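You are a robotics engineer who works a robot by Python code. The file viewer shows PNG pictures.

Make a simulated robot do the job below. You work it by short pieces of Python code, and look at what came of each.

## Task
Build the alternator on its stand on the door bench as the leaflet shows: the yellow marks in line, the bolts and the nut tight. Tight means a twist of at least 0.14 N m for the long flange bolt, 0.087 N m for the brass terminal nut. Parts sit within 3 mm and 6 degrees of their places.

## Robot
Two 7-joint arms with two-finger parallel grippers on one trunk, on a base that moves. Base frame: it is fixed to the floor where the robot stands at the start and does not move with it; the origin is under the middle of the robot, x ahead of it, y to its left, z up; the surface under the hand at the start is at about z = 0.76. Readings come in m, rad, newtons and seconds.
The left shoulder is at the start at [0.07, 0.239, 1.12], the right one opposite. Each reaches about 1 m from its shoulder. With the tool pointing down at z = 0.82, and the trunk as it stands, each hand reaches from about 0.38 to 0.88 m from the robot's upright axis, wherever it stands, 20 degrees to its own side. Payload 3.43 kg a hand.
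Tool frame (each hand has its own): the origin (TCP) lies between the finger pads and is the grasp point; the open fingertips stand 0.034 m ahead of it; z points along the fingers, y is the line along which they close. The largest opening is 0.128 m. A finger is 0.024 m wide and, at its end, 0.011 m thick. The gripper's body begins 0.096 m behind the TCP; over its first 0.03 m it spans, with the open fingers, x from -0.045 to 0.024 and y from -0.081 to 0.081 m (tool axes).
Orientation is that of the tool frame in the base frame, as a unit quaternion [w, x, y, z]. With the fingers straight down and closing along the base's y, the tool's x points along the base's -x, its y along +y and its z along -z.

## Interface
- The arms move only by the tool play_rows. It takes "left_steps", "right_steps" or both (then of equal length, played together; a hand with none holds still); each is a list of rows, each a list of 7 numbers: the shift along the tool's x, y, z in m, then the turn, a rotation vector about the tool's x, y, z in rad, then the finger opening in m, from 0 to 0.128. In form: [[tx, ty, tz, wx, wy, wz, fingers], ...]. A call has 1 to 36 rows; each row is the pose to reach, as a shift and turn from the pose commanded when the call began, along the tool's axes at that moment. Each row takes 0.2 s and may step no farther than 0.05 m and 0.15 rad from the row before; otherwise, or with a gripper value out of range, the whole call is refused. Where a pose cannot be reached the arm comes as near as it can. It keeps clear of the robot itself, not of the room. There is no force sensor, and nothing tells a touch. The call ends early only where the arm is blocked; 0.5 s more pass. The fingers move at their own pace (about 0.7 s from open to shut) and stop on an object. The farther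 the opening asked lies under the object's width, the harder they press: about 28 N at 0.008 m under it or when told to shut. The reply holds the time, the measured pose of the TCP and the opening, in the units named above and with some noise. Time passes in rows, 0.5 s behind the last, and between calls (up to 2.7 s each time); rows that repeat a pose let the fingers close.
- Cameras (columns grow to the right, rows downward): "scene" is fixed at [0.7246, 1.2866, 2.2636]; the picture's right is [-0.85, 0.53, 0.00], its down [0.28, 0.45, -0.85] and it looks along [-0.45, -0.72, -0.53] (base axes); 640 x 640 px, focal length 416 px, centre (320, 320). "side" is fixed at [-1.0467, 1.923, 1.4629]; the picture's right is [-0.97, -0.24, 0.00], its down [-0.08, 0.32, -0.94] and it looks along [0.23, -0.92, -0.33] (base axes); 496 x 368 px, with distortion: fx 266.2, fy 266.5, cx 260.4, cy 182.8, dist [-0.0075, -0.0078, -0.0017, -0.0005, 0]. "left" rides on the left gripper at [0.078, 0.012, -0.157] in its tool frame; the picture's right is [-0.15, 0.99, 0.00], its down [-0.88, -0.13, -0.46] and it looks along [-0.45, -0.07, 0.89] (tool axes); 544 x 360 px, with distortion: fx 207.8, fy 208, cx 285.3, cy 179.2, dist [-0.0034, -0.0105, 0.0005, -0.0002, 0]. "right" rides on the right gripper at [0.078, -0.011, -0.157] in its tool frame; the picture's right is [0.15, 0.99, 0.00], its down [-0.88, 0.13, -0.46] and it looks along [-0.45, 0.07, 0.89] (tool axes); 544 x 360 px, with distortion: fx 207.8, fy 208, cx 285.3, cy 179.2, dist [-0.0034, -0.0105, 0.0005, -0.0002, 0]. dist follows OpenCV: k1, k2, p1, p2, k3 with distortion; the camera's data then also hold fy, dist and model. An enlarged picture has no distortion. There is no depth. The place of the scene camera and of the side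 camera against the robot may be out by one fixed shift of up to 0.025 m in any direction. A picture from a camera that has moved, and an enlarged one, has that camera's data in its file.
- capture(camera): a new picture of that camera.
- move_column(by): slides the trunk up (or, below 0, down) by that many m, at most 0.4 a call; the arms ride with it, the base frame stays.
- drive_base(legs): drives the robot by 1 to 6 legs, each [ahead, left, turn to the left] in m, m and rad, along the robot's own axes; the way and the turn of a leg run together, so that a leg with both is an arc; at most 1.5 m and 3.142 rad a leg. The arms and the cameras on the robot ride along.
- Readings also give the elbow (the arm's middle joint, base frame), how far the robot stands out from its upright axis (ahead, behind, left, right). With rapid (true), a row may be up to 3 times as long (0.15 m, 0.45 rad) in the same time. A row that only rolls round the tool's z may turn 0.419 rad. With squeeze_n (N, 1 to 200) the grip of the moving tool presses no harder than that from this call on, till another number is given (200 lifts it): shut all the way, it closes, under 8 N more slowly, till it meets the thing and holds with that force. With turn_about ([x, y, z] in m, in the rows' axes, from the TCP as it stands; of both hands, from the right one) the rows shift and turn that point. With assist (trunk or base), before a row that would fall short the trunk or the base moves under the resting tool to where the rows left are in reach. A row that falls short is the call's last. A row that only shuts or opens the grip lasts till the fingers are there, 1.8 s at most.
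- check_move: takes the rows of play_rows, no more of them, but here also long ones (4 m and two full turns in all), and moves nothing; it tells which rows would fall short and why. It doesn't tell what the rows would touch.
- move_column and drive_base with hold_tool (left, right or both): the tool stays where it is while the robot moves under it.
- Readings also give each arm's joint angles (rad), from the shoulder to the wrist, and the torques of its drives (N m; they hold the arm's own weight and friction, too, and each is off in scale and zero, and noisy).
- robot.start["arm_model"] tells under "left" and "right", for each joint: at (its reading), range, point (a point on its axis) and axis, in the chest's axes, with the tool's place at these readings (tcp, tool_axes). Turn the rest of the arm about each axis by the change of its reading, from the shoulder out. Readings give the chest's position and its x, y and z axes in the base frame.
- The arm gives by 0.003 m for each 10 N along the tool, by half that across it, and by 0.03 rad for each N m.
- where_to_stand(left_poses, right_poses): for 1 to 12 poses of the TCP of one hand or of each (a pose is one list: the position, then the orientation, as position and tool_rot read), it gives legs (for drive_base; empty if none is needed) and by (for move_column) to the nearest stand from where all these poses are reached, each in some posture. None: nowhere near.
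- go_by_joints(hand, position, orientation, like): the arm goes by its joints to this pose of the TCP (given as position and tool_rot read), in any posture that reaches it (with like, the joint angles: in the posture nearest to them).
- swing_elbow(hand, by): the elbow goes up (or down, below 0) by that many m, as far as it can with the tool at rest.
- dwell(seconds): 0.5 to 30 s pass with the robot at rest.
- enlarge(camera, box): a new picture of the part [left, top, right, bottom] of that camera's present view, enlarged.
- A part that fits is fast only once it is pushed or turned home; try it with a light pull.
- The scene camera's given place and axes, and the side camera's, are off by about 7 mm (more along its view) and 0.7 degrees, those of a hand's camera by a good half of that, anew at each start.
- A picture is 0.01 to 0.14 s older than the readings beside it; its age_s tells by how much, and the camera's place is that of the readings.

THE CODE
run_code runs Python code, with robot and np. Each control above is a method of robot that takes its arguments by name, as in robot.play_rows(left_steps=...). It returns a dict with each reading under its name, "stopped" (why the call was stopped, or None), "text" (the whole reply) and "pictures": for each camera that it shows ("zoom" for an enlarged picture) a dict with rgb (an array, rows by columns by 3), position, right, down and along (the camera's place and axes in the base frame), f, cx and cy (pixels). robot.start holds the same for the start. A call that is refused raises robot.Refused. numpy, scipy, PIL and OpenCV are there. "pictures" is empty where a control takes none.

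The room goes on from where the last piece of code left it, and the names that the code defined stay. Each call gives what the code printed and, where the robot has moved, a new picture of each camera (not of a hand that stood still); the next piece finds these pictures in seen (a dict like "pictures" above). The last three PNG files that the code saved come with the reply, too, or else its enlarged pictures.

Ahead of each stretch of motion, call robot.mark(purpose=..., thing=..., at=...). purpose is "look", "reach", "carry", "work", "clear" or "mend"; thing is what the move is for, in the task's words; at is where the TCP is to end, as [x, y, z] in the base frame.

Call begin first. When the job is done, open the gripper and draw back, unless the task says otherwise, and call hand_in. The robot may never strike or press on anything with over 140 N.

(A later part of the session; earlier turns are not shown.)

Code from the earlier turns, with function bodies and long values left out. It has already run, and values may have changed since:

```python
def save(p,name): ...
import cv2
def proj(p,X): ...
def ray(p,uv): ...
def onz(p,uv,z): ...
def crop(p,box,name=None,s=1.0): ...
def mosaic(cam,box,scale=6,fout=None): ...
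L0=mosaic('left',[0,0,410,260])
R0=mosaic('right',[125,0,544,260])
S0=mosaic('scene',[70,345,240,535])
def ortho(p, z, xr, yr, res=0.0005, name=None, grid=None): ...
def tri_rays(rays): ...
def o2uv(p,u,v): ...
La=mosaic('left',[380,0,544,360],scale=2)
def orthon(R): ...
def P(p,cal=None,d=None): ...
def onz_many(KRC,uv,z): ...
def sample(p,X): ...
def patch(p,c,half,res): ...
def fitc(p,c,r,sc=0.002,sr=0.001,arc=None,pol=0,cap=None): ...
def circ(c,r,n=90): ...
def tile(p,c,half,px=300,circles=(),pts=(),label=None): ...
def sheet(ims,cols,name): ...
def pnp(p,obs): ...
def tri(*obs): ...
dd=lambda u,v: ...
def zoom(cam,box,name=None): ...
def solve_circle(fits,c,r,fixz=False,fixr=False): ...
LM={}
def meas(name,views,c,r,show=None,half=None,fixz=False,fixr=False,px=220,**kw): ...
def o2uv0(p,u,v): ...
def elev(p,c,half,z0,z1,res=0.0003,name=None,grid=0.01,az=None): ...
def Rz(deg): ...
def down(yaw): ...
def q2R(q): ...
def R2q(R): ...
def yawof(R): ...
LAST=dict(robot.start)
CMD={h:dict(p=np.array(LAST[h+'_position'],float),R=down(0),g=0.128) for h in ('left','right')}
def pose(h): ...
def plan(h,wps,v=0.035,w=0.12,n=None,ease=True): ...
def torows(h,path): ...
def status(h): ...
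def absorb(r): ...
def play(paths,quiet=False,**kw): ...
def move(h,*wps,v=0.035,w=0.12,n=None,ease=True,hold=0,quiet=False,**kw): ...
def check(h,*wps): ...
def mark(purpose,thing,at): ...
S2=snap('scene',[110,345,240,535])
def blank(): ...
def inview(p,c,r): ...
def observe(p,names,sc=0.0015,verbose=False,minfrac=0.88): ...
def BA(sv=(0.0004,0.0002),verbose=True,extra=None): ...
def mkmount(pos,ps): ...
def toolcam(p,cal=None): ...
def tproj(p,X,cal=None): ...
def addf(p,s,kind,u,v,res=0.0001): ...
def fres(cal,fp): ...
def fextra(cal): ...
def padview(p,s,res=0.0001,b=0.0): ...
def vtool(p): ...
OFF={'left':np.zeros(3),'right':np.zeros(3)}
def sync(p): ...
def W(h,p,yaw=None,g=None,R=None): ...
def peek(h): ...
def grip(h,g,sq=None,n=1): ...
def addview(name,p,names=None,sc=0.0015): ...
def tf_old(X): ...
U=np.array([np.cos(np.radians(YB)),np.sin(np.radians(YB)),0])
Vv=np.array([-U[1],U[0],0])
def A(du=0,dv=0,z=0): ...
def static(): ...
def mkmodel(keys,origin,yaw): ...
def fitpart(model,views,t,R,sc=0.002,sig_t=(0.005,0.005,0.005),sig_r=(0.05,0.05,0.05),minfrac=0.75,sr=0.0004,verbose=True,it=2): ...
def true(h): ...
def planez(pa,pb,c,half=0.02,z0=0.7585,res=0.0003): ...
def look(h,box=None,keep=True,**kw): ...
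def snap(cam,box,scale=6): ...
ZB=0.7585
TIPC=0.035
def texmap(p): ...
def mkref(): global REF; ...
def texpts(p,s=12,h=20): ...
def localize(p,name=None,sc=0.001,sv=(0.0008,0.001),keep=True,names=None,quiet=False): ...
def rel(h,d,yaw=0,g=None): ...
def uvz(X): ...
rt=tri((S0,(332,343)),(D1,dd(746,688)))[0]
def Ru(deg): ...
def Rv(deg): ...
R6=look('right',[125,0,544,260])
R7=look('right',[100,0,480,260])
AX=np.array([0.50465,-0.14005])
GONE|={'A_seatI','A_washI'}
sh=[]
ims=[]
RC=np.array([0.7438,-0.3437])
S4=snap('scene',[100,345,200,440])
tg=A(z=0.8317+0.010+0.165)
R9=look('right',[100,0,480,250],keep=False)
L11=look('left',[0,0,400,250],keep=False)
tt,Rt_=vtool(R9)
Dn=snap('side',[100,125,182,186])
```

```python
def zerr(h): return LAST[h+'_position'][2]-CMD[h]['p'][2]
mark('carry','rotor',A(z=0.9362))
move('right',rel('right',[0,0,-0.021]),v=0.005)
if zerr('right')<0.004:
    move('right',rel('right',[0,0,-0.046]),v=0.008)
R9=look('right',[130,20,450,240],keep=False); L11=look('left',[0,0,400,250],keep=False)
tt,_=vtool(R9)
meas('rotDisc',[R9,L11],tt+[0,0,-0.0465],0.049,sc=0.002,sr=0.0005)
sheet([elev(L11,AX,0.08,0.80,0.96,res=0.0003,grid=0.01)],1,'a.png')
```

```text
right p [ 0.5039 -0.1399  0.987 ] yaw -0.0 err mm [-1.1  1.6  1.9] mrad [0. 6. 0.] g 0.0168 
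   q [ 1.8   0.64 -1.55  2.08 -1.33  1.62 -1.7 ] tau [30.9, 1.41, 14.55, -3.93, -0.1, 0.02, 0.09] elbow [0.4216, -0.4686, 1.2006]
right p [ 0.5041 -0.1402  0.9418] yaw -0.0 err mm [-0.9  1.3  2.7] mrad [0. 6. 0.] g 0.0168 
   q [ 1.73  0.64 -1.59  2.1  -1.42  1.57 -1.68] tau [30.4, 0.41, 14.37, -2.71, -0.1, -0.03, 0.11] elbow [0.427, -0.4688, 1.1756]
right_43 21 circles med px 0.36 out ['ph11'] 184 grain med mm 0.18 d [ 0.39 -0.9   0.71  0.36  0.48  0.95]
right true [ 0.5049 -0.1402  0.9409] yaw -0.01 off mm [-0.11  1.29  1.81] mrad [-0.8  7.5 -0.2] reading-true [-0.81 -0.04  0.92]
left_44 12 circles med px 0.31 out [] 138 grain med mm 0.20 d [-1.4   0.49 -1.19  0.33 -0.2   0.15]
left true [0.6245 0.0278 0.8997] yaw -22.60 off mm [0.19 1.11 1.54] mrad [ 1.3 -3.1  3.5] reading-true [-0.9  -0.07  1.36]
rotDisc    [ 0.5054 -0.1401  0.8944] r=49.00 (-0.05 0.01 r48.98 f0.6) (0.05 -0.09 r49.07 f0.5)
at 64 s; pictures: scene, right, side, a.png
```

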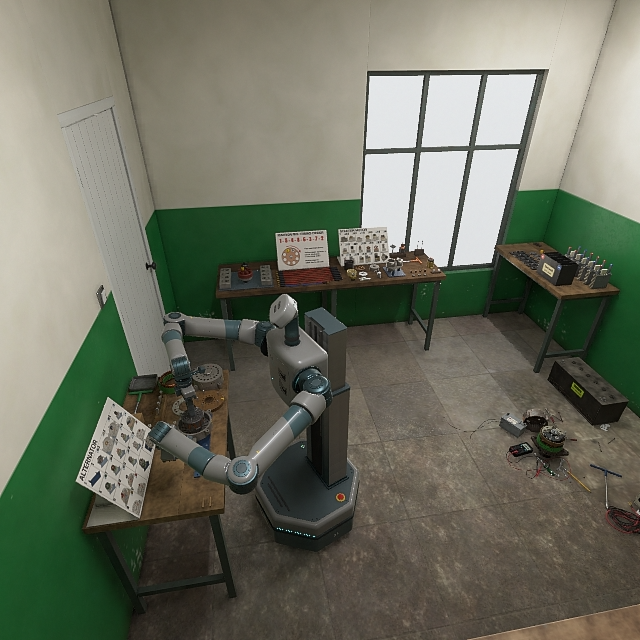

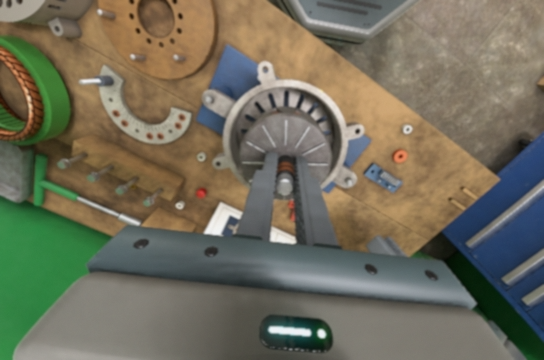

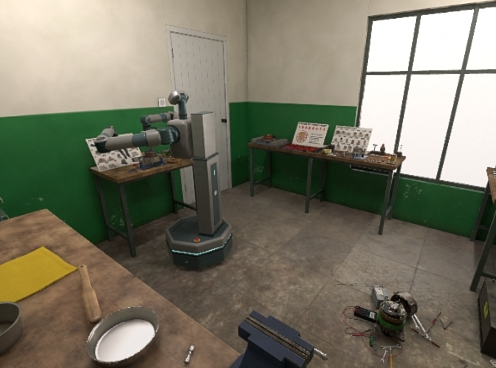

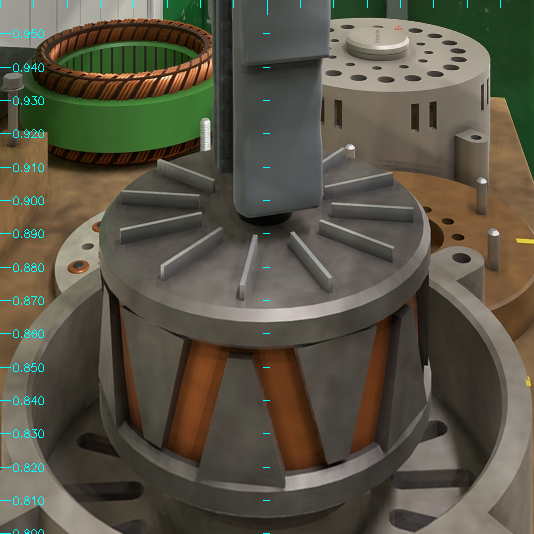

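```python
mark('work','rotor',A(z=0.936))
move('right',rel('right',[0,0,-0.008]),n=4)
R9=look('right',[170,60,410,220],keep=False); L11=look('left',[0,0,400,250],keep=False)
tt,_=vtool(R9); meas('rotDisc',[R9,L11],tt+[0,0,-0.0465],0.049,sc=0.002,sr=0.0005,fixr=True)
if OFF['right'][2]>0.003:
    move('right',rel('right',[0,0,-(0.0125-OFF['right'][2])]),n=3,hold=1)
    R9=look('right',[170,60,410,220],keep=False); L11=look('left',[0,0,400,250],keep=False)
    tt,_=vtool(R9); meas('rotDisc',[R9,L11],tt+[0,0,-0.0465],0.049,sc=0.002,sr=0.0005,fixr=True)
```

```text
right p [ 0.5026 -0.1397  0.9379] yaw -0.0 err mm [-2.4  1.8  6.8] mrad [0. 2. 0.] g 0.0168 
   q [ 1.72  0.64 -1.59  2.11 -1.44  1.57 -1.68] tau [22.94, 0.52, 8.63, -1.1, 0.36, -0.13, 0.14] elbow [0.4297, -0.4723, 1.1733]
right_45 11 circles med px 0.40 out [] 68 grain med mm 0.19 d [-0.31 -0.43  1.92 -0.97 -0.05 -0.9 ]
right true [ 0.5039 -0.1408  0.9379] yaw -0.02 off mm [-1.13  0.69  6.86] mrad [ 0.5  0.7 -0.4] reading-true [-1.29  1.07 -0.03]
left_46 12 circles med px 0.39 out [] 131 grain med mm 0.20 d [-1.3   0.51 -1.16  0.34 -0.18 -0.06]
left true [0.6241 0.028  0.9001] yaw -22.62 off mm [-0.19  1.37  1.86] mrad [ 0.9 -3.5  3.5] reading-true [-0.92 -0.13  1.24]
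rotDisc    [ 0.5046 -0.1406  0.8915] r=49.00 (-0.07 0.02 r48.99 f0.6) (0.06 0.00 r48.97 f0.6)
right p [ 0.5025 -0.1394  0.9379] yaw 0.1 err mm [-2.5  2.1 12.5] mrad [-2. -2.  2.] g 0.0168 
   q [ 1.71  0.64 -1.59  2.1  -1.44  1.57 -1.68] tau [16.0, -0.61, 4.27, -1.74, 0.4, -0.71, 0.04] elbow [0.4318, -0.4697, 1.1751]
right_47 11 circles med px 0.36 out [] 71 grain med mm 0.20 d [ 0.52 -1.34  0.48  0.14  0.81  0.44]
right true [ 0.5039 -0.1404  0.938 ] yaw -0.03 off mm [-1.14  1.09 12.57] mrad [-2.5  0.7 -0.5] reading-true [-1.39  0.96 -0.1 ]
left_48 12 circles med px 0.47 out [] 96 grain med mm 0.20 d [-1.64 -0.03  1.39  1.24 -0.94  0.48]
left true [0.6232 0.0279 0.8999] yaw -22.67 off mm [-1.14  1.2   1.69] mrad [ 1.3 -4.2  2.8] reading-true [-0.37  0.14  0.31]
rotDisc    [ 0.5046 -0.1403  0.8916] r=49.00 (0.02 0.00 r48.99 f0.6) (-0.02 0.09 r48.92 f0.5)
at 66 s; pictures: scene, side, a.png
```

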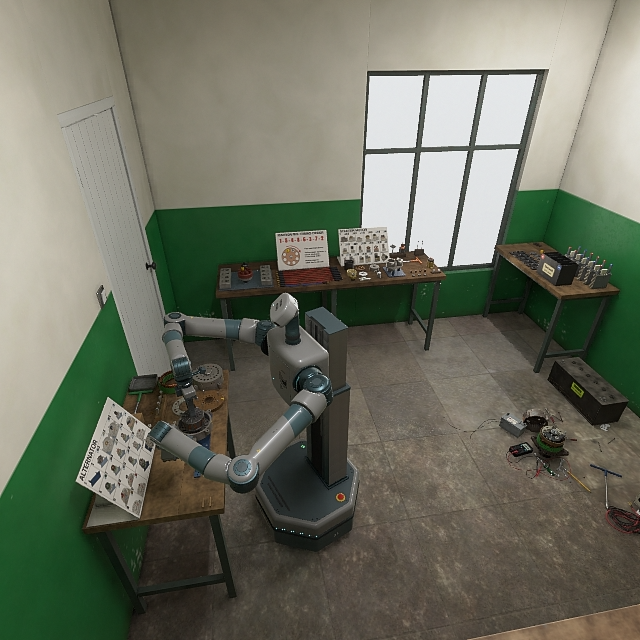

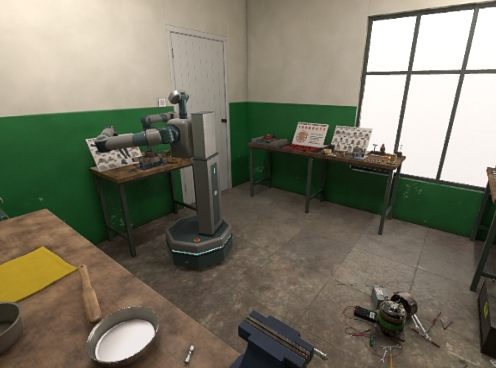

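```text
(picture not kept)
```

```python
ZD=0.8915
Rst=look('right',[0,0,200,180],keep=False)
vs=[L0,R0,R6,S2,Rst,L11]
sh=[]
meas('st_coreO',[R6,S2,L0],[0.4985,-0.5445,0.8025],0.0765,sh,sr=0.001,sc=0.002,px=330)
c=LM['st_coreO']['c']
meas('st_coreI',[R6,S2,L0],c,0.0498,sh,sr=0.001,sc=0.001,px=330,half=0.085)
sheet(sh,3,'b.png')
Dn=snap('side',[130,125,212,186])
sheet([elev(L11,c,0.09,0.74,0.85,res=0.00025,grid=0.005),elev(S2,c,0.09,0.72,0.89,res=0.00025,grid=0.01),elev(Rst,c,0.09,0.72,0.89,res=0.00025,grid=0.01)],2,'a.png')
```

```text
right_49 12 circles med px 0.24 out ['ph11'] 55 grain med mm 0.29 d [-0.28 -1.05  0.98  0.2   1.03  0.51]
right true [ 0.504  -0.1403  0.938 ] yaw -0.01 off mm [-1.04  1.12 12.55] mrad [-3.1  1.4 -0.2] reading-true [-1.49  0.94 -0.07]
st_coreO   [ 0.4973 -0.5436  0.8046] r=75.86 (-0.18 0.03 r75.79 f0.8) (0.23 -0.23 r75.97 f0.7) (0.12 -0.08 r75.93 f0.7)
st_coreI   [ 0.497  -0.5432  0.804 ] r=49.04 (-0.13 0.02 r49.32 f1.0) (0.41 0.39 r48.64 f0.7) (0.27 -0.19 r48.53 f0.3)
at 66 s; pictures: b.png, a.png
```

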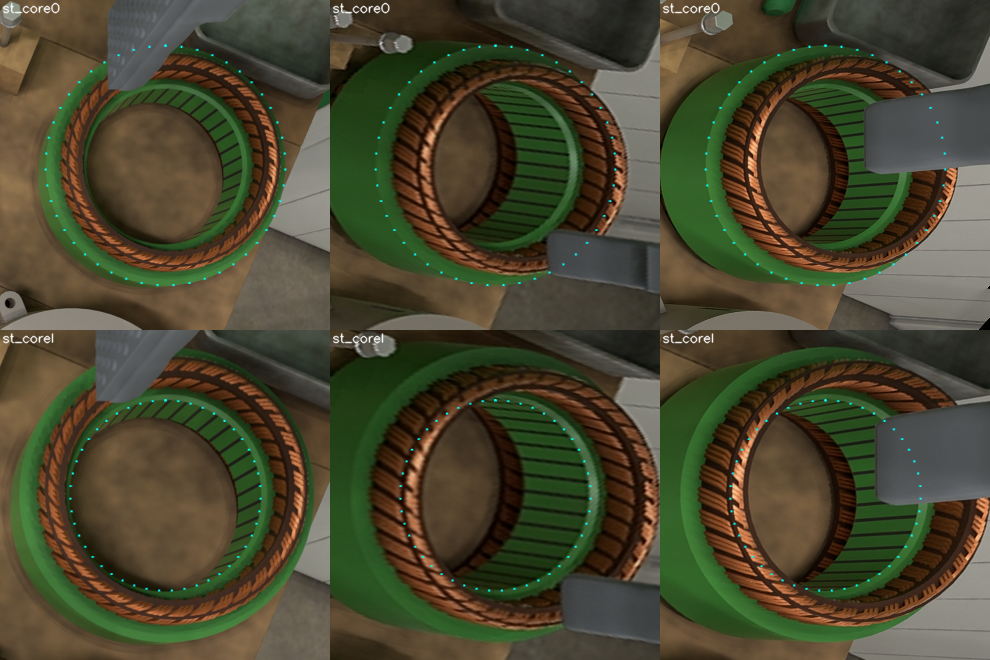

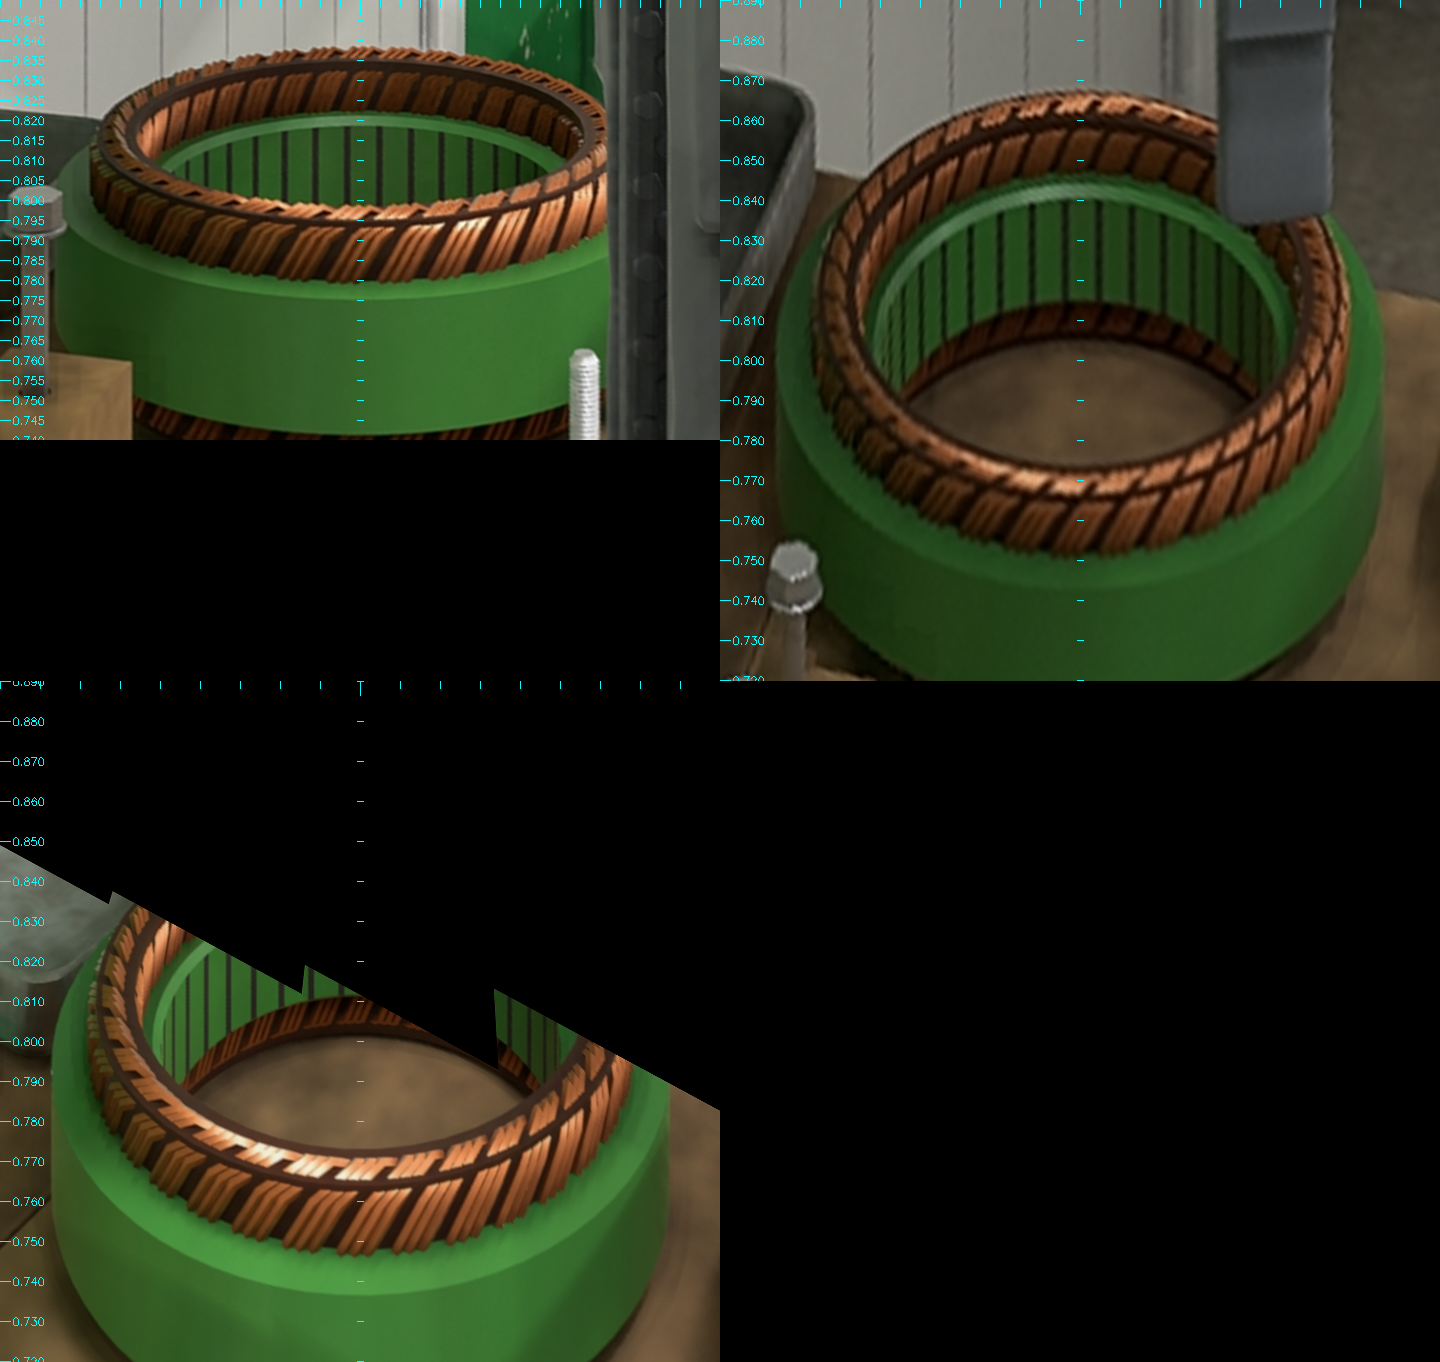

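```python
SC=np.array([0.4972,-0.5435]); YS=-9.5
mark('clear','rotor',A(z=1.0))
play({'right':[rel('right',[0,0,0.006]),rel('right',[0,0,0.0105]),rel('right',[0,0,0.0105],g=0.03),rel('right',[0,0,0.0105],g=0.04)]},quiet=True)
OFF['right']=np.array([-0.0005,0.0012,0.0015])
mark('reach','stator',np.r_[SC,0.8195-0.010+TIPC])
move('right',W('right',A(z=0.985)),W('right',A(0.02,-0.06,1.0),-2,0.05),W('right',np.r_[SC+[0,0.05],0.94],-8,0.066),W('right',np.r_[SC,0.885],YS,0.07),v=0.04)
R10=look('right',[100,0,480,250]); L11=look('left',[0,0,400,250],keep=False)
sh=[]
meas('st_coreO',[R10,R6,S2,L0],np.r_[SC,0.8046],0.076,None,sr=0.0005,sc=0.0015)
meas('st_coreI',[R10,R6],np.r_[SC,0.803],0.0495,None,sr=0.001,sc=0.001)
meas('rotDisc',[L11],A(z=ZD),0.049,sc=0.002,sr=0.0005,fixr=True)
c=LM['st_coreO']['c']
sheet([tile(R10,np.r_[c[:2],0.8195],0.08,800,[(np.r_[c[:2],0.8195],0.067),(np.r_[c[:2],0.8195],0.054),(c,0.076),(c,0.05)]),tile(L11,A(z=0.897),0.08,800)],2,'a.png')
```

```text
right p [ 0.4963 -0.5418  0.8853] yaw -9.3 err mm [-1.4  2.9  1.8] mrad [0.  0.  3.7] g 0.0700 
   q [ 1.6   1.4  -1.59  1.84 -1.57  1.57 -2.53] tau [12.55, 0.62, 8.28, -0.71, -0.12, 0.15, 0.16] elbow [0.1735, -0.6545, 1.1262]
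right_50 10 circles med px 0.36 out ['ph11'] 75 grain med mm 0.18 d [-0.37 -0.34  1.34  0.69  0.68  0.35]
right true [ 0.4968 -0.5431  0.8852] yaw -9.43 off mm [-0.9   1.58  1.69] mrad [-1.1  1.4  1.2] reading-true [-0.5   1.32  0.11]
left_51 13 circles med px 0.37 out [] 106 grain med mm 0.20 d [-1.62 -0.12  1.4   1.25 -0.94  0.49]
left true [0.6236 0.0274 0.9003] yaw -22.65 off mm [-0.68  0.79  2.13] mrad [ 1.8 -4.4  3.1] reading-true [-0.33  0.15  0.37]
st_coreO   [ 0.4973 -0.5438  0.8045] r=75.91 (-0.09 -0.04 r75.95 f0.8) (-0.09 0.11 r75.82 f0.8) (0.27 -0.26 r75.97 f0.7) (0.20 -0.11 r75.95 f0.7)
st_coreI   [ 0.4972 -0.5438  0.8024] r=49.55 (-0.01 -0.01 r49.57 f0.8) (0.02 0.01 r49.52 f1.0)
rotDisc    [ 0.5046 -0.1408  0.8915] r=49.00 (0.01 0.03 r48.97 f0.6)
at 72 s; pictures: scene, right, side, a.png
```

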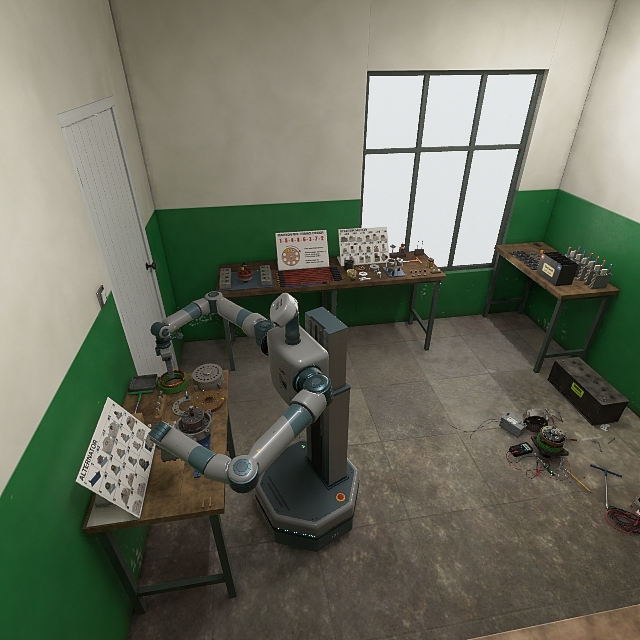

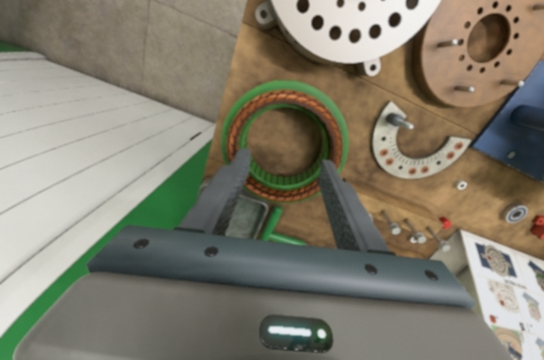

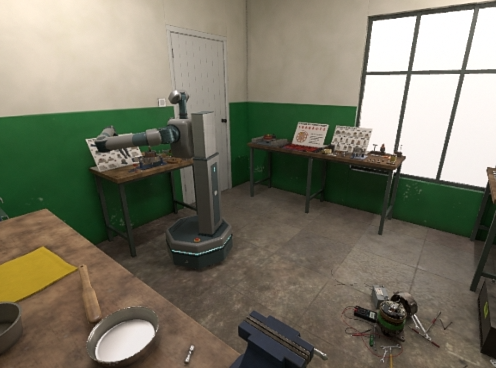

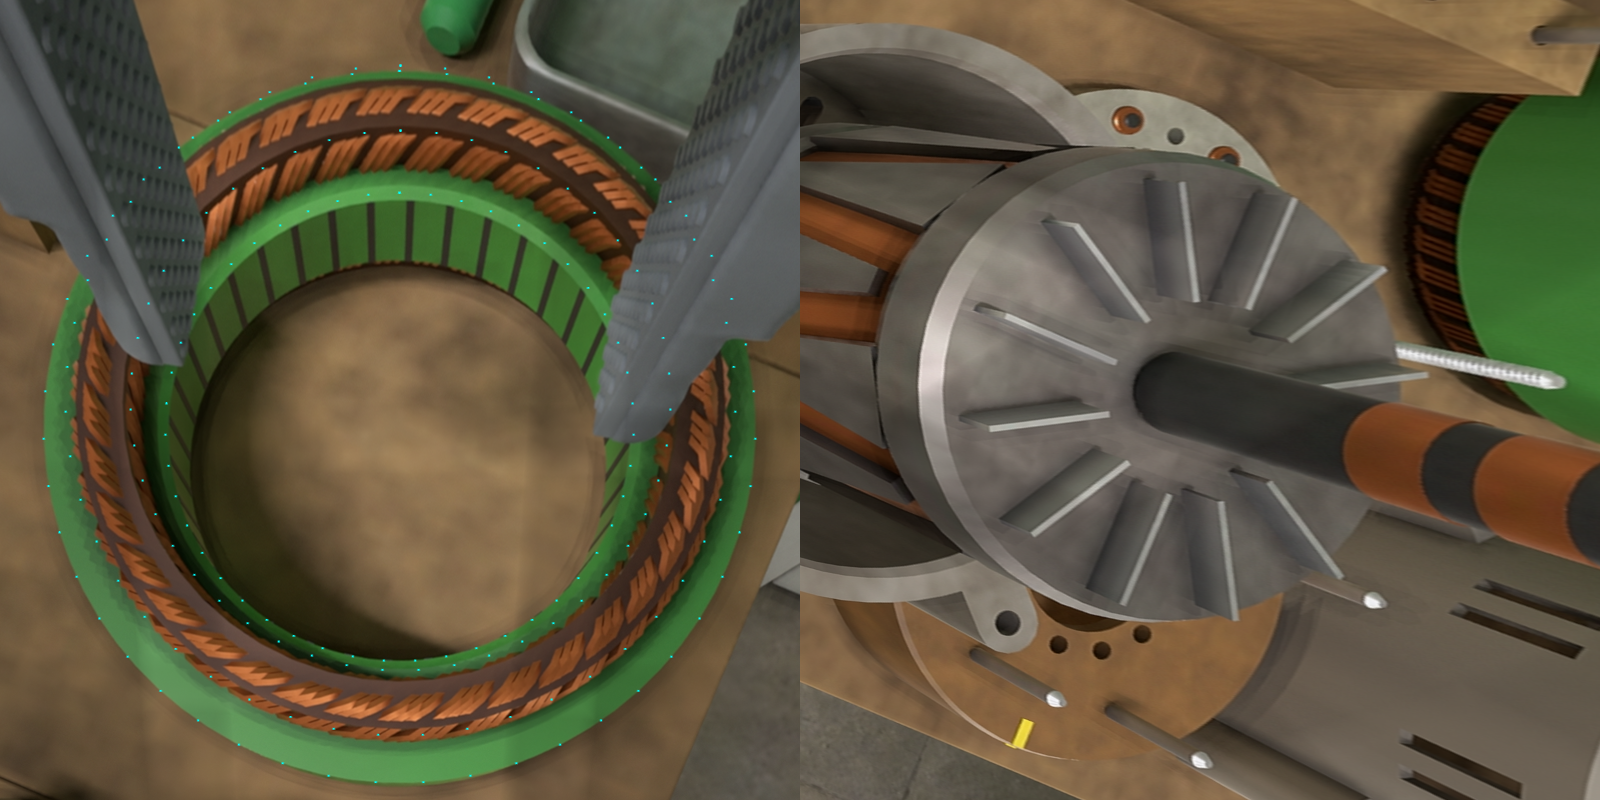

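```python
SC=np.array([0.4973,-0.5438]); sync(R10)
move('right',W('right',np.r_[SC,0.8435],g=0.074),v=0.012,quiet=True)
tau0=np.array(LAST['right_joint torques'])
grip('right',0.105,n=2)
p=look('right',[150,40,430,230],keep=False); z_grip=vtool(p)[0][2]
mark('carry','stator',np.r_[SC,0.86])
move('right',rel('right',[0,0,0.018]),n=6)
print(np.array(LAST['right_joint torques'])-tau0)
R11=look('right',[130,20,450,240],keep=False); L11=look('left',[0,0,400,250],keep=False); S4=snap('scene',[120,345,226,440])
meas('st_coreO',[R11,S4],np.r_[SC,0.8046+0.016],0.076,None,sr=0.0005,sc=0.003)
c=LM['st_coreO']['c']; print(c-vtool(R11)[0])
sheet([tile(R11,c,0.085,500,[(c,0.076)]),elev(L11,c,0.09,0.72,0.87,res=0.0003,grid=0.01)],2,'a.png')
```

```text
right true [ 0.4968 -0.5431  0.8852] yaw -9.43 off mm [-0.9   1.58  1.69] mrad [-1.1  1.4  1.2] reading-true [-0.5   1.32  0.11]
right opening 0.0834 t 79.4
right_52 3 circles med px 0.22 out [] 17 grain med mm 0.18 d [-0.18 -0.07 -0.61  0.18 -0.25  0.24]
right true [ 0.4976 -0.5438  0.8427] yaw -9.48 off mm [-0.59  1.57  0.85] mrad [-0.6  2.7  0.3] reading-true [ 0.09  0.41 -0.26]
right p [ 0.4984 -0.5439  0.8563] yaw -9.5 err mm [ 0.2  1.5 -3.5] mrad [ 2.2  1.8 -0.3] g 0.0834 
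   q [ 1.54  1.4  -1.6   1.84 -1.6   1.51 -2.53] tau [18.95, 2.25, 14.05, -0.91, -0.05, 0.11, 0.06] elbow [0.1759, -0.6567, 1.1178]
[ 7.09 -0.46  6.04 -0.28  0.05  0.06 -0.01]
right_53 3 circles med px 0.67 out [] 33 grain med mm 0.20 d [ 0.07  0.41 -0.43  0.55 -0.33  0.05]
right true [ 0.4981 -0.544   0.8563] yaw -9.46 off mm [-0.06  1.33 -3.55] mrad [0.7 5.3 0.7] reading-true [0.27 0.15 0.04]
left_54 13 circles med px 0.41 out [] 144 grain med mm 0.22 d [-2.02  0.06  1.43  0.95 -0.53 -0.26]
left true [0.6241 0.027  0.8999] yaw -22.62 off mm [-0.24  0.36  1.75] mrad [ 2.4 -3.7  3.2] reading-true [-0.77 -0.02  0.35]
st_coreO   [ 0.4979 -0.5445  0.8182] r=76.47 (0.09 -0.10 r76.58 f0.4) (-0.46 1.12 r75.81 f0.6)
[-0.0002 -0.0005 -0.0381]
at 87 s; pictures: scene, right, side, a.png
```

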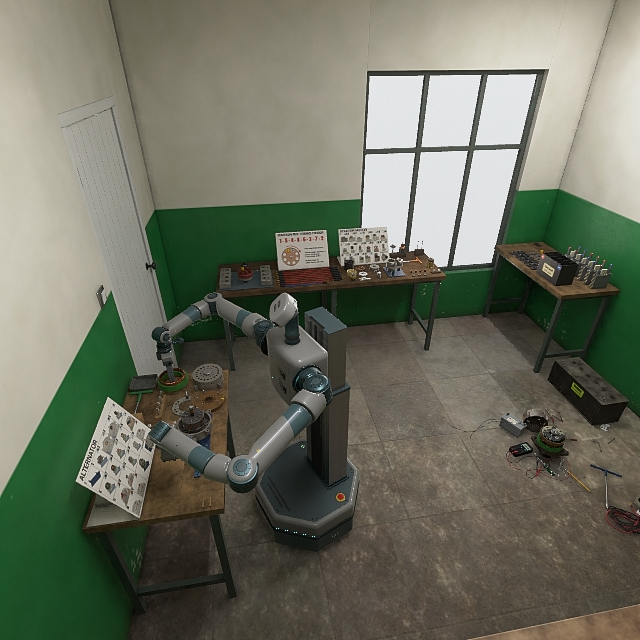

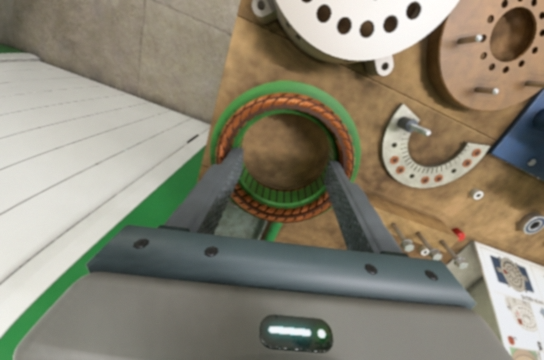

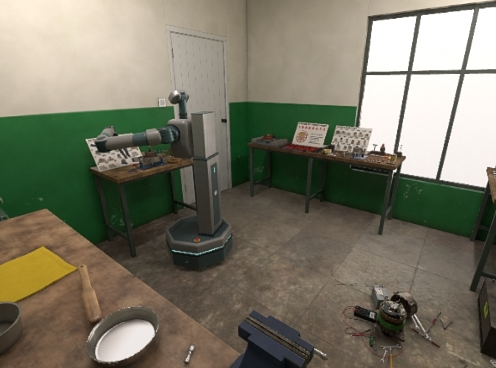

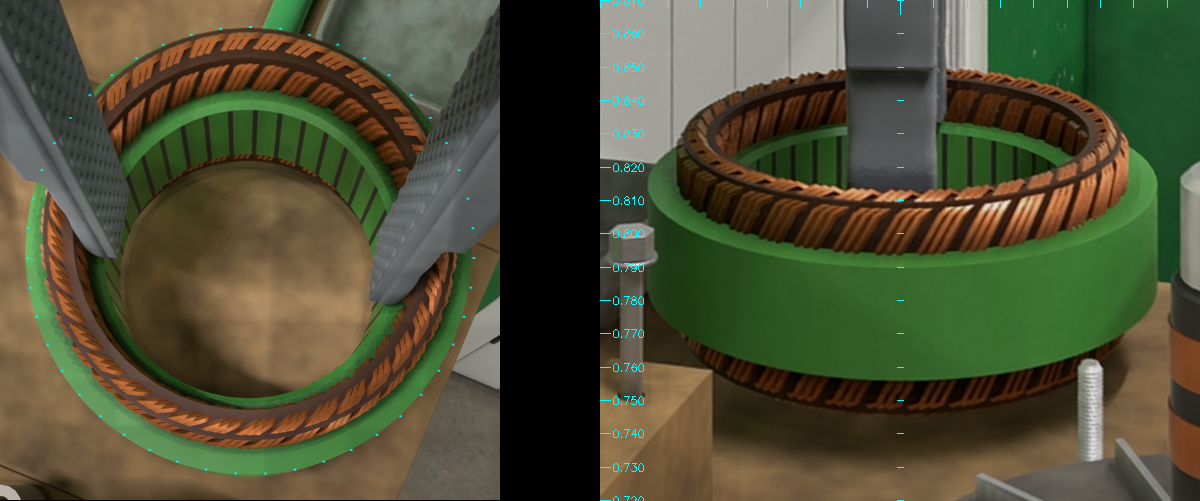

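```python
tg=A(z=0.913+0.030+0.0381)
mark('carry','stator',tg)
move('right',W('right',np.r_[SC+[0,0.01],0.93]),W('right',np.r_[SC+[0.002,0.14],1.03]),W('right',A(0.03,-0.11,1.055)),W('right',A(0.002,-0.006,1.045)),W('right',A(z=1.015)),W('right',tg),v=0.022)
R11=look('right',[100,0,480,250],keep=False); L11=look('left',[0,0,400,250],keep=False)
tt=vtool(R11)[0]
meas('st_coreO',[R11,L11],tt+[0,0,-0.0381],0.076,None,sr=0.0005,sc=0.002,fixr=True); c=LM['st_coreO']['c']; print(c-tt,uvz(c))
meas('st_coreI',[R11],c-[0,0,0.002],0.0495,None,sr=0.0005,sc=0.002,fixr=True)
meas('rotDisc',[R11],A(z=ZD),0.049,sc=0.002,sr=0.0005,fixr=True)
sheet([tile(R11,c,0.085,600,[(c,0.076),(A(z=ZD),0.049),(c-[0,0,0.03],0.0495)]),elev(L11,AX,0.09,0.80,0.99,res=0.0003,grid=0.01)],2,'a.png')
```

```text
right p [ 0.5039 -0.1397  0.9822] yaw -9.5 err mm [-0.8  1.7 -2.5] mrad [ 0.2  2.  -0.3] g 0.0834 
   q [ 1.81  0.64 -1.58  2.08 -1.34  1.59 -1.53] tau [27.64, 1.03, 12.32, -3.34, -0.08, 0.05, 0.1] elbow [0.4219, -0.4661, 1.2061]
right_55 22 circles med px 0.59 out ['ph11', 'A_lugFR'] 240 grain med mm 0.37 d [ 0.72 -0.69 -0.28  0.84  0.12 -0.01]
right true [ 0.5039 -0.1402  0.9823] yaw -9.51 off mm [-0.8   1.23 -2.32] mrad [ 0.1  3.7 -0.2] reading-true [-0.01  0.46 -0.14]
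left_56 7 circles med px 0.41 out [] 70 grain med mm 0.20 d [ 0.02 -0.78  0.52  2.25 -0.68  0.22]
left true [0.6242 0.0279 0.8998] yaw -22.65 off mm [-0.11  1.21  1.6 ] mrad [ 1.  -3.4  2.9] reading-true [-1.4  -0.07 -0.2 ]
st_coreO   [ 0.504  -0.14    0.9436] r=76.00 (-0.21 0.01 r76.01 f0.7) (0.21 -0.26 r76.23 f0.5)
[ 0.0001  0.0001 -0.0387] [-0.0006 -0.0002  0.9436]
st_coreI   [ 0.5038 -0.14    0.9416] r=49.50 (-0.01 0.01 r49.69 f0.7)
rotDisc    [ 0.5041 -0.1406  0.8915] r=49.00 (0.07 -0.01 r48.92 f0.6)
at 97 s; pictures: scene, right, side, a.png
```

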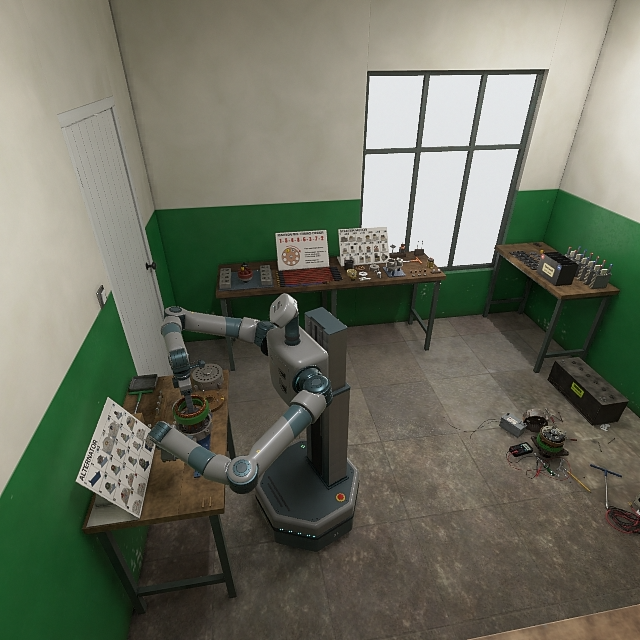

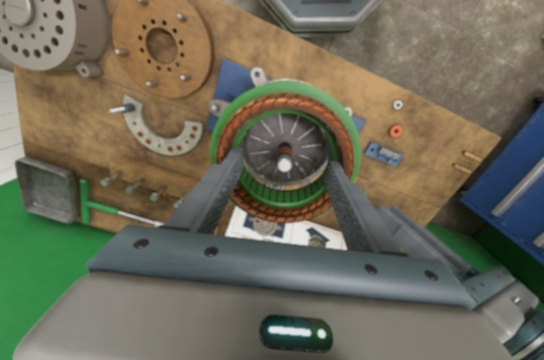

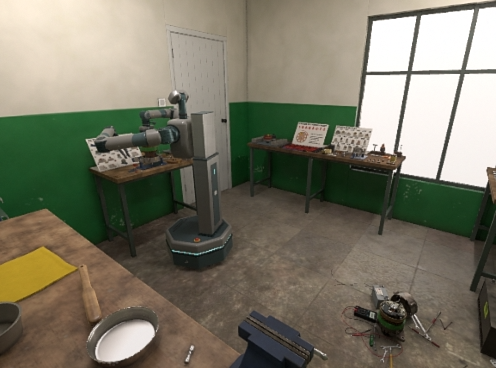

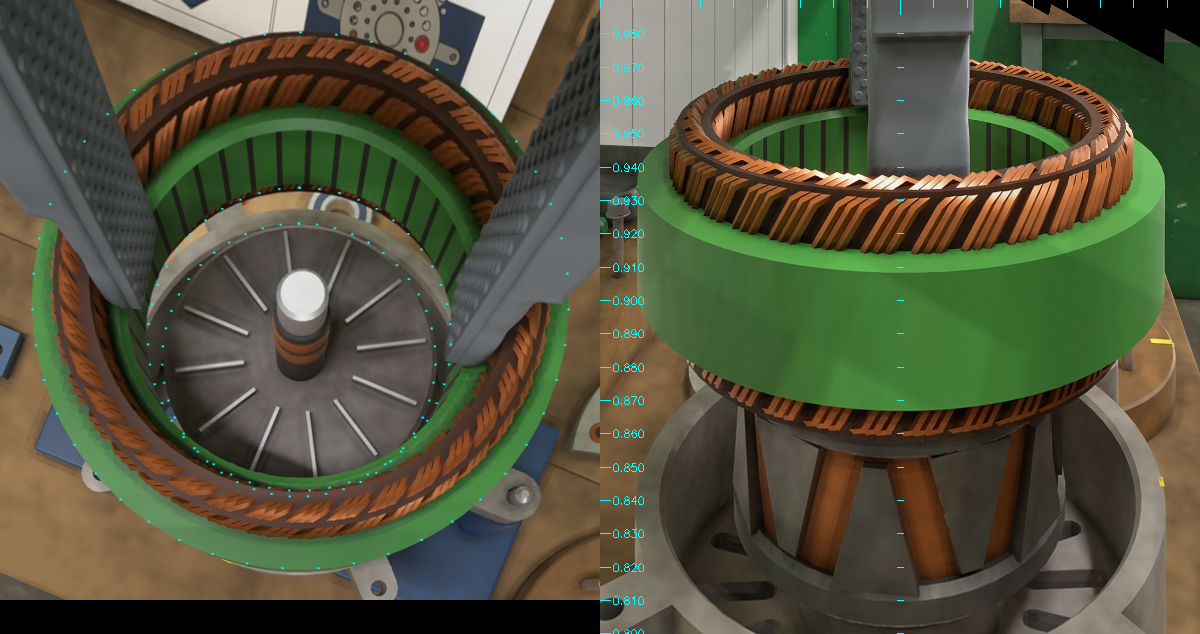

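```python
mark('carry','stator',A(z=0.9285))
move('right',rel('right',[0.0004,-0.0005,-0.016]),rel('right',[0.0004,-0.0005,-0.031]),v=0.005)
if zerr('right')<0.001:
    move('right',rel('right',[0,0,-0.0225]),v=0.005)
R11=look('right',[130,20,450,240],keep=False); L11=look('left',[0,0,400,250],keep=False)
tt=vtool(R11)[0]
meas('st_coreO',[R11,L11],tt+[0,0,-0.0387],0.076,None,sr=0.0005,sc=0.002,fixr=True); c=LM['st_coreO']['c']; print(c-tt,uvz(c))
sheet([tile(R11,c,0.085,500,[(c,0.076)]),elev(L11,AX,0.09,0.78,0.93,res=0.0003,grid=0.01)],2,'a.png')
```

```text
right p [ 0.5048 -0.1397  0.9518] yaw -9.4 err mm [-0.3  2.2 -1.9] mrad [0.3 4.  1.7] g 0.0834 
   q [ 1.76  0.64 -1.6   2.09 -1.4   1.57 -1.52] tau [27.88, 0.72, 12.44, -3.06, -0.18, -0.13, 0.07] elbow [0.4268, -0.4723, 1.1839]
right p [ 0.505  -0.1398  0.9319] yaw -9.4 err mm [-0.1  2.1  0.7] mrad [-9.8  2.8  1.7] g 0.0834 
   q [ 1.73  0.64 -1.62  2.1  -1.44  1.56 -1.52] tau [23.84, -0.48, 9.33, -2.33, 0.07, -0.88, 0.12] elbow [0.4291, -0.4695, 1.1768]
right_57 16 circles med px 0.65 out ['ph2', 'ph3', 'ph4'] 132 grain med mm 0.35 d [-0.48  0.11  0.64  1.03  0.92  0.07]
right true [ 0.5053 -0.1403  0.932 ] yaw -9.46 off mm [0.14 1.61 0.84] mrad [-14.7   3.9   0.7] reading-true [-0.26  0.47 -0.09]
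left_58 7 circles med px 0.40 out [] 83 grain med mm 0.17 d [ 0.   -0.71  0.63  2.3  -0.77  0.27]
left true [0.6239 0.0279 0.9   ] yaw -22.65 off mm [-0.41  1.24  1.82] mrad [ 0.9 -3.7  2.9] reading-true [-1.11  0.1   1.28]
st_coreO   [ 0.505  -0.1409  0.8926] r=76.00 (0.56 -0.14 r76.37 f0.6) (-0.33 0.35 r75.97 f0.4)
[-0.0002 -0.0006 -0.0394] [ 0.0007 -0.0006  0.8926]
at 103 s; pictures: scene, right, side, a.png
```

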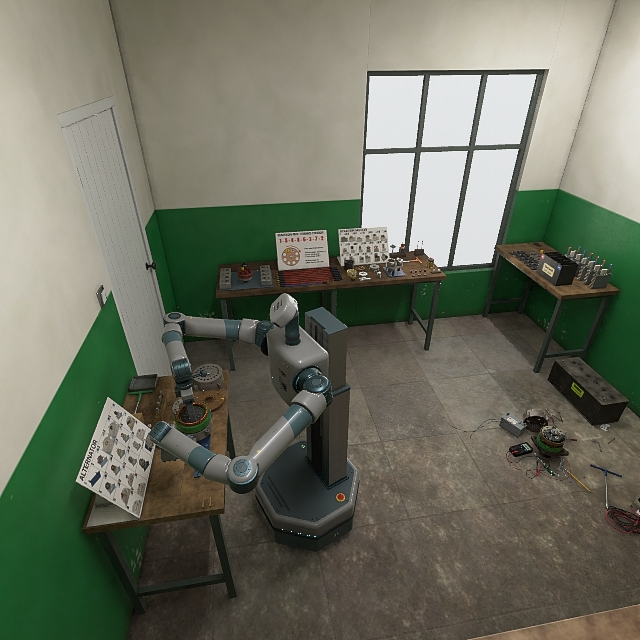

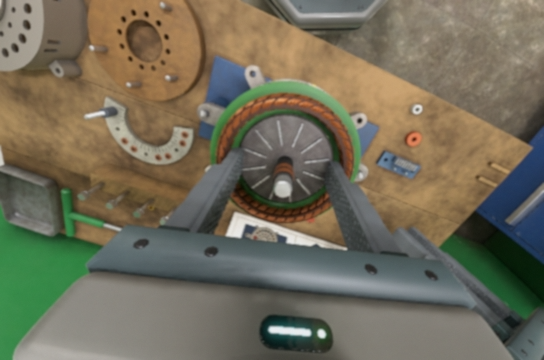

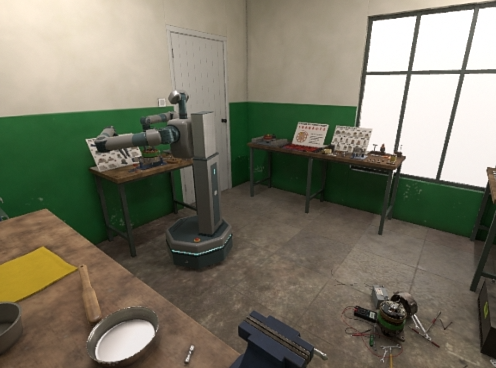

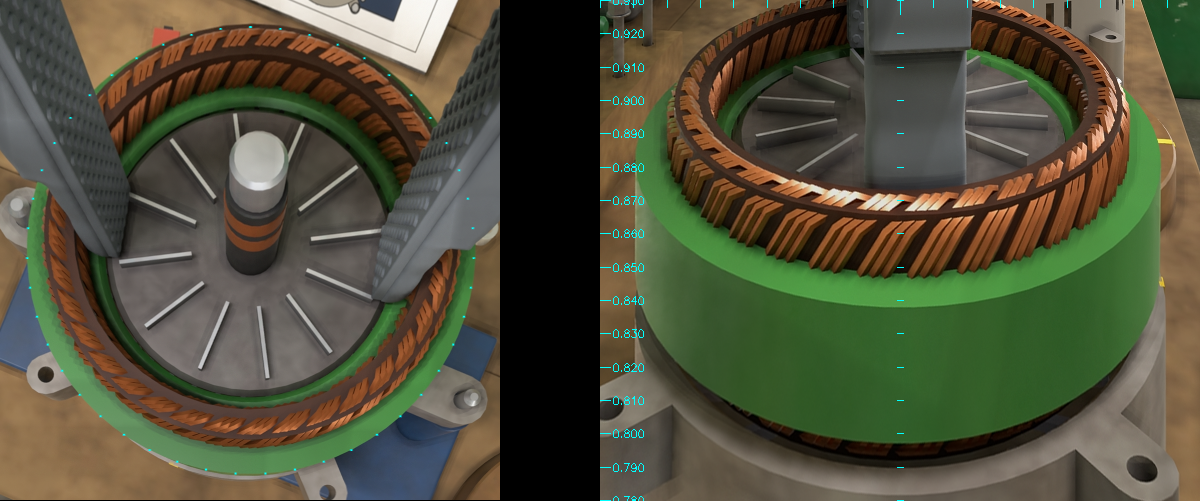

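```python
mark('clear','stator',true('right'))
play({'right':[rel('right',[0,0,0],g=g) for g in (0.0915,0.0885,0.0855,0.0855,0.0855,0.082,0.082,0.076)]})
R11=look('right',[130,20,450,240],keep=False); L11=look('left',[0,0,400,250],keep=False)
meas('st_coreO',[R11,L11],A(z=0.8826),0.076,None,sr=0.0005,sc=0.002,fixr=True); c=LM['st_coreO']['c']; print(uvz(c))
sheet([tile(R11,c,0.085,500,[(c,0.076)]),elev(L11,AX,0.09,0.78,0.93,res=0.0003,grid=0.01)],2,'a.png')
```

```text
right p [ 0.5048 -0.1374  0.9328] yaw -9.5 err mm [-0.3  4.5  1.6] mrad [ 4.2  1.7 -0.3] g 0.0771 
   q [ 1.72  0.64 -1.61  2.1  -1.44  1.55 -1.52] tau [21.03, 2.14, 6.64, -1.99, -0.13, 0.64, 0.06] elbow [0.4308, -0.47, 1.1737]
right_59 19 circles med px 0.31 out ['A_lugFL'] 142 grain med mm 0.17 d [-1.59  0.03 -0.03 -0.9   1.28  0.39]
right true [ 0.5047 -0.1382  0.9332] yaw -9.48 off mm [-0.37  3.66  2.01] mrad [4.4 2.  0.4] reading-true [ 0.06  0.82 -0.36]
left_60 7 circles med px 0.36 out ['A_lugFL'] 146 grain med mm 0.24 d [-0.5   0.45 -1.43  0.32  0.05 -0.37]
left true [0.6236 0.0285 0.9001] yaw -22.64 off mm [-0.69  1.85  1.87] mrad [ 0.7 -4.2  3.4] reading-true [-1.02  1.    1.13]
st_coreO   [ 0.5045 -0.1406  0.8823] r=76.00 (-0.04 0.06 r76.01 f0.7) (0.07 0.01 r75.90 f0.7)
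[ 0.0001 -0.0005  0.8823]
at 115 s; pictures: scene, right, side, a.png
```

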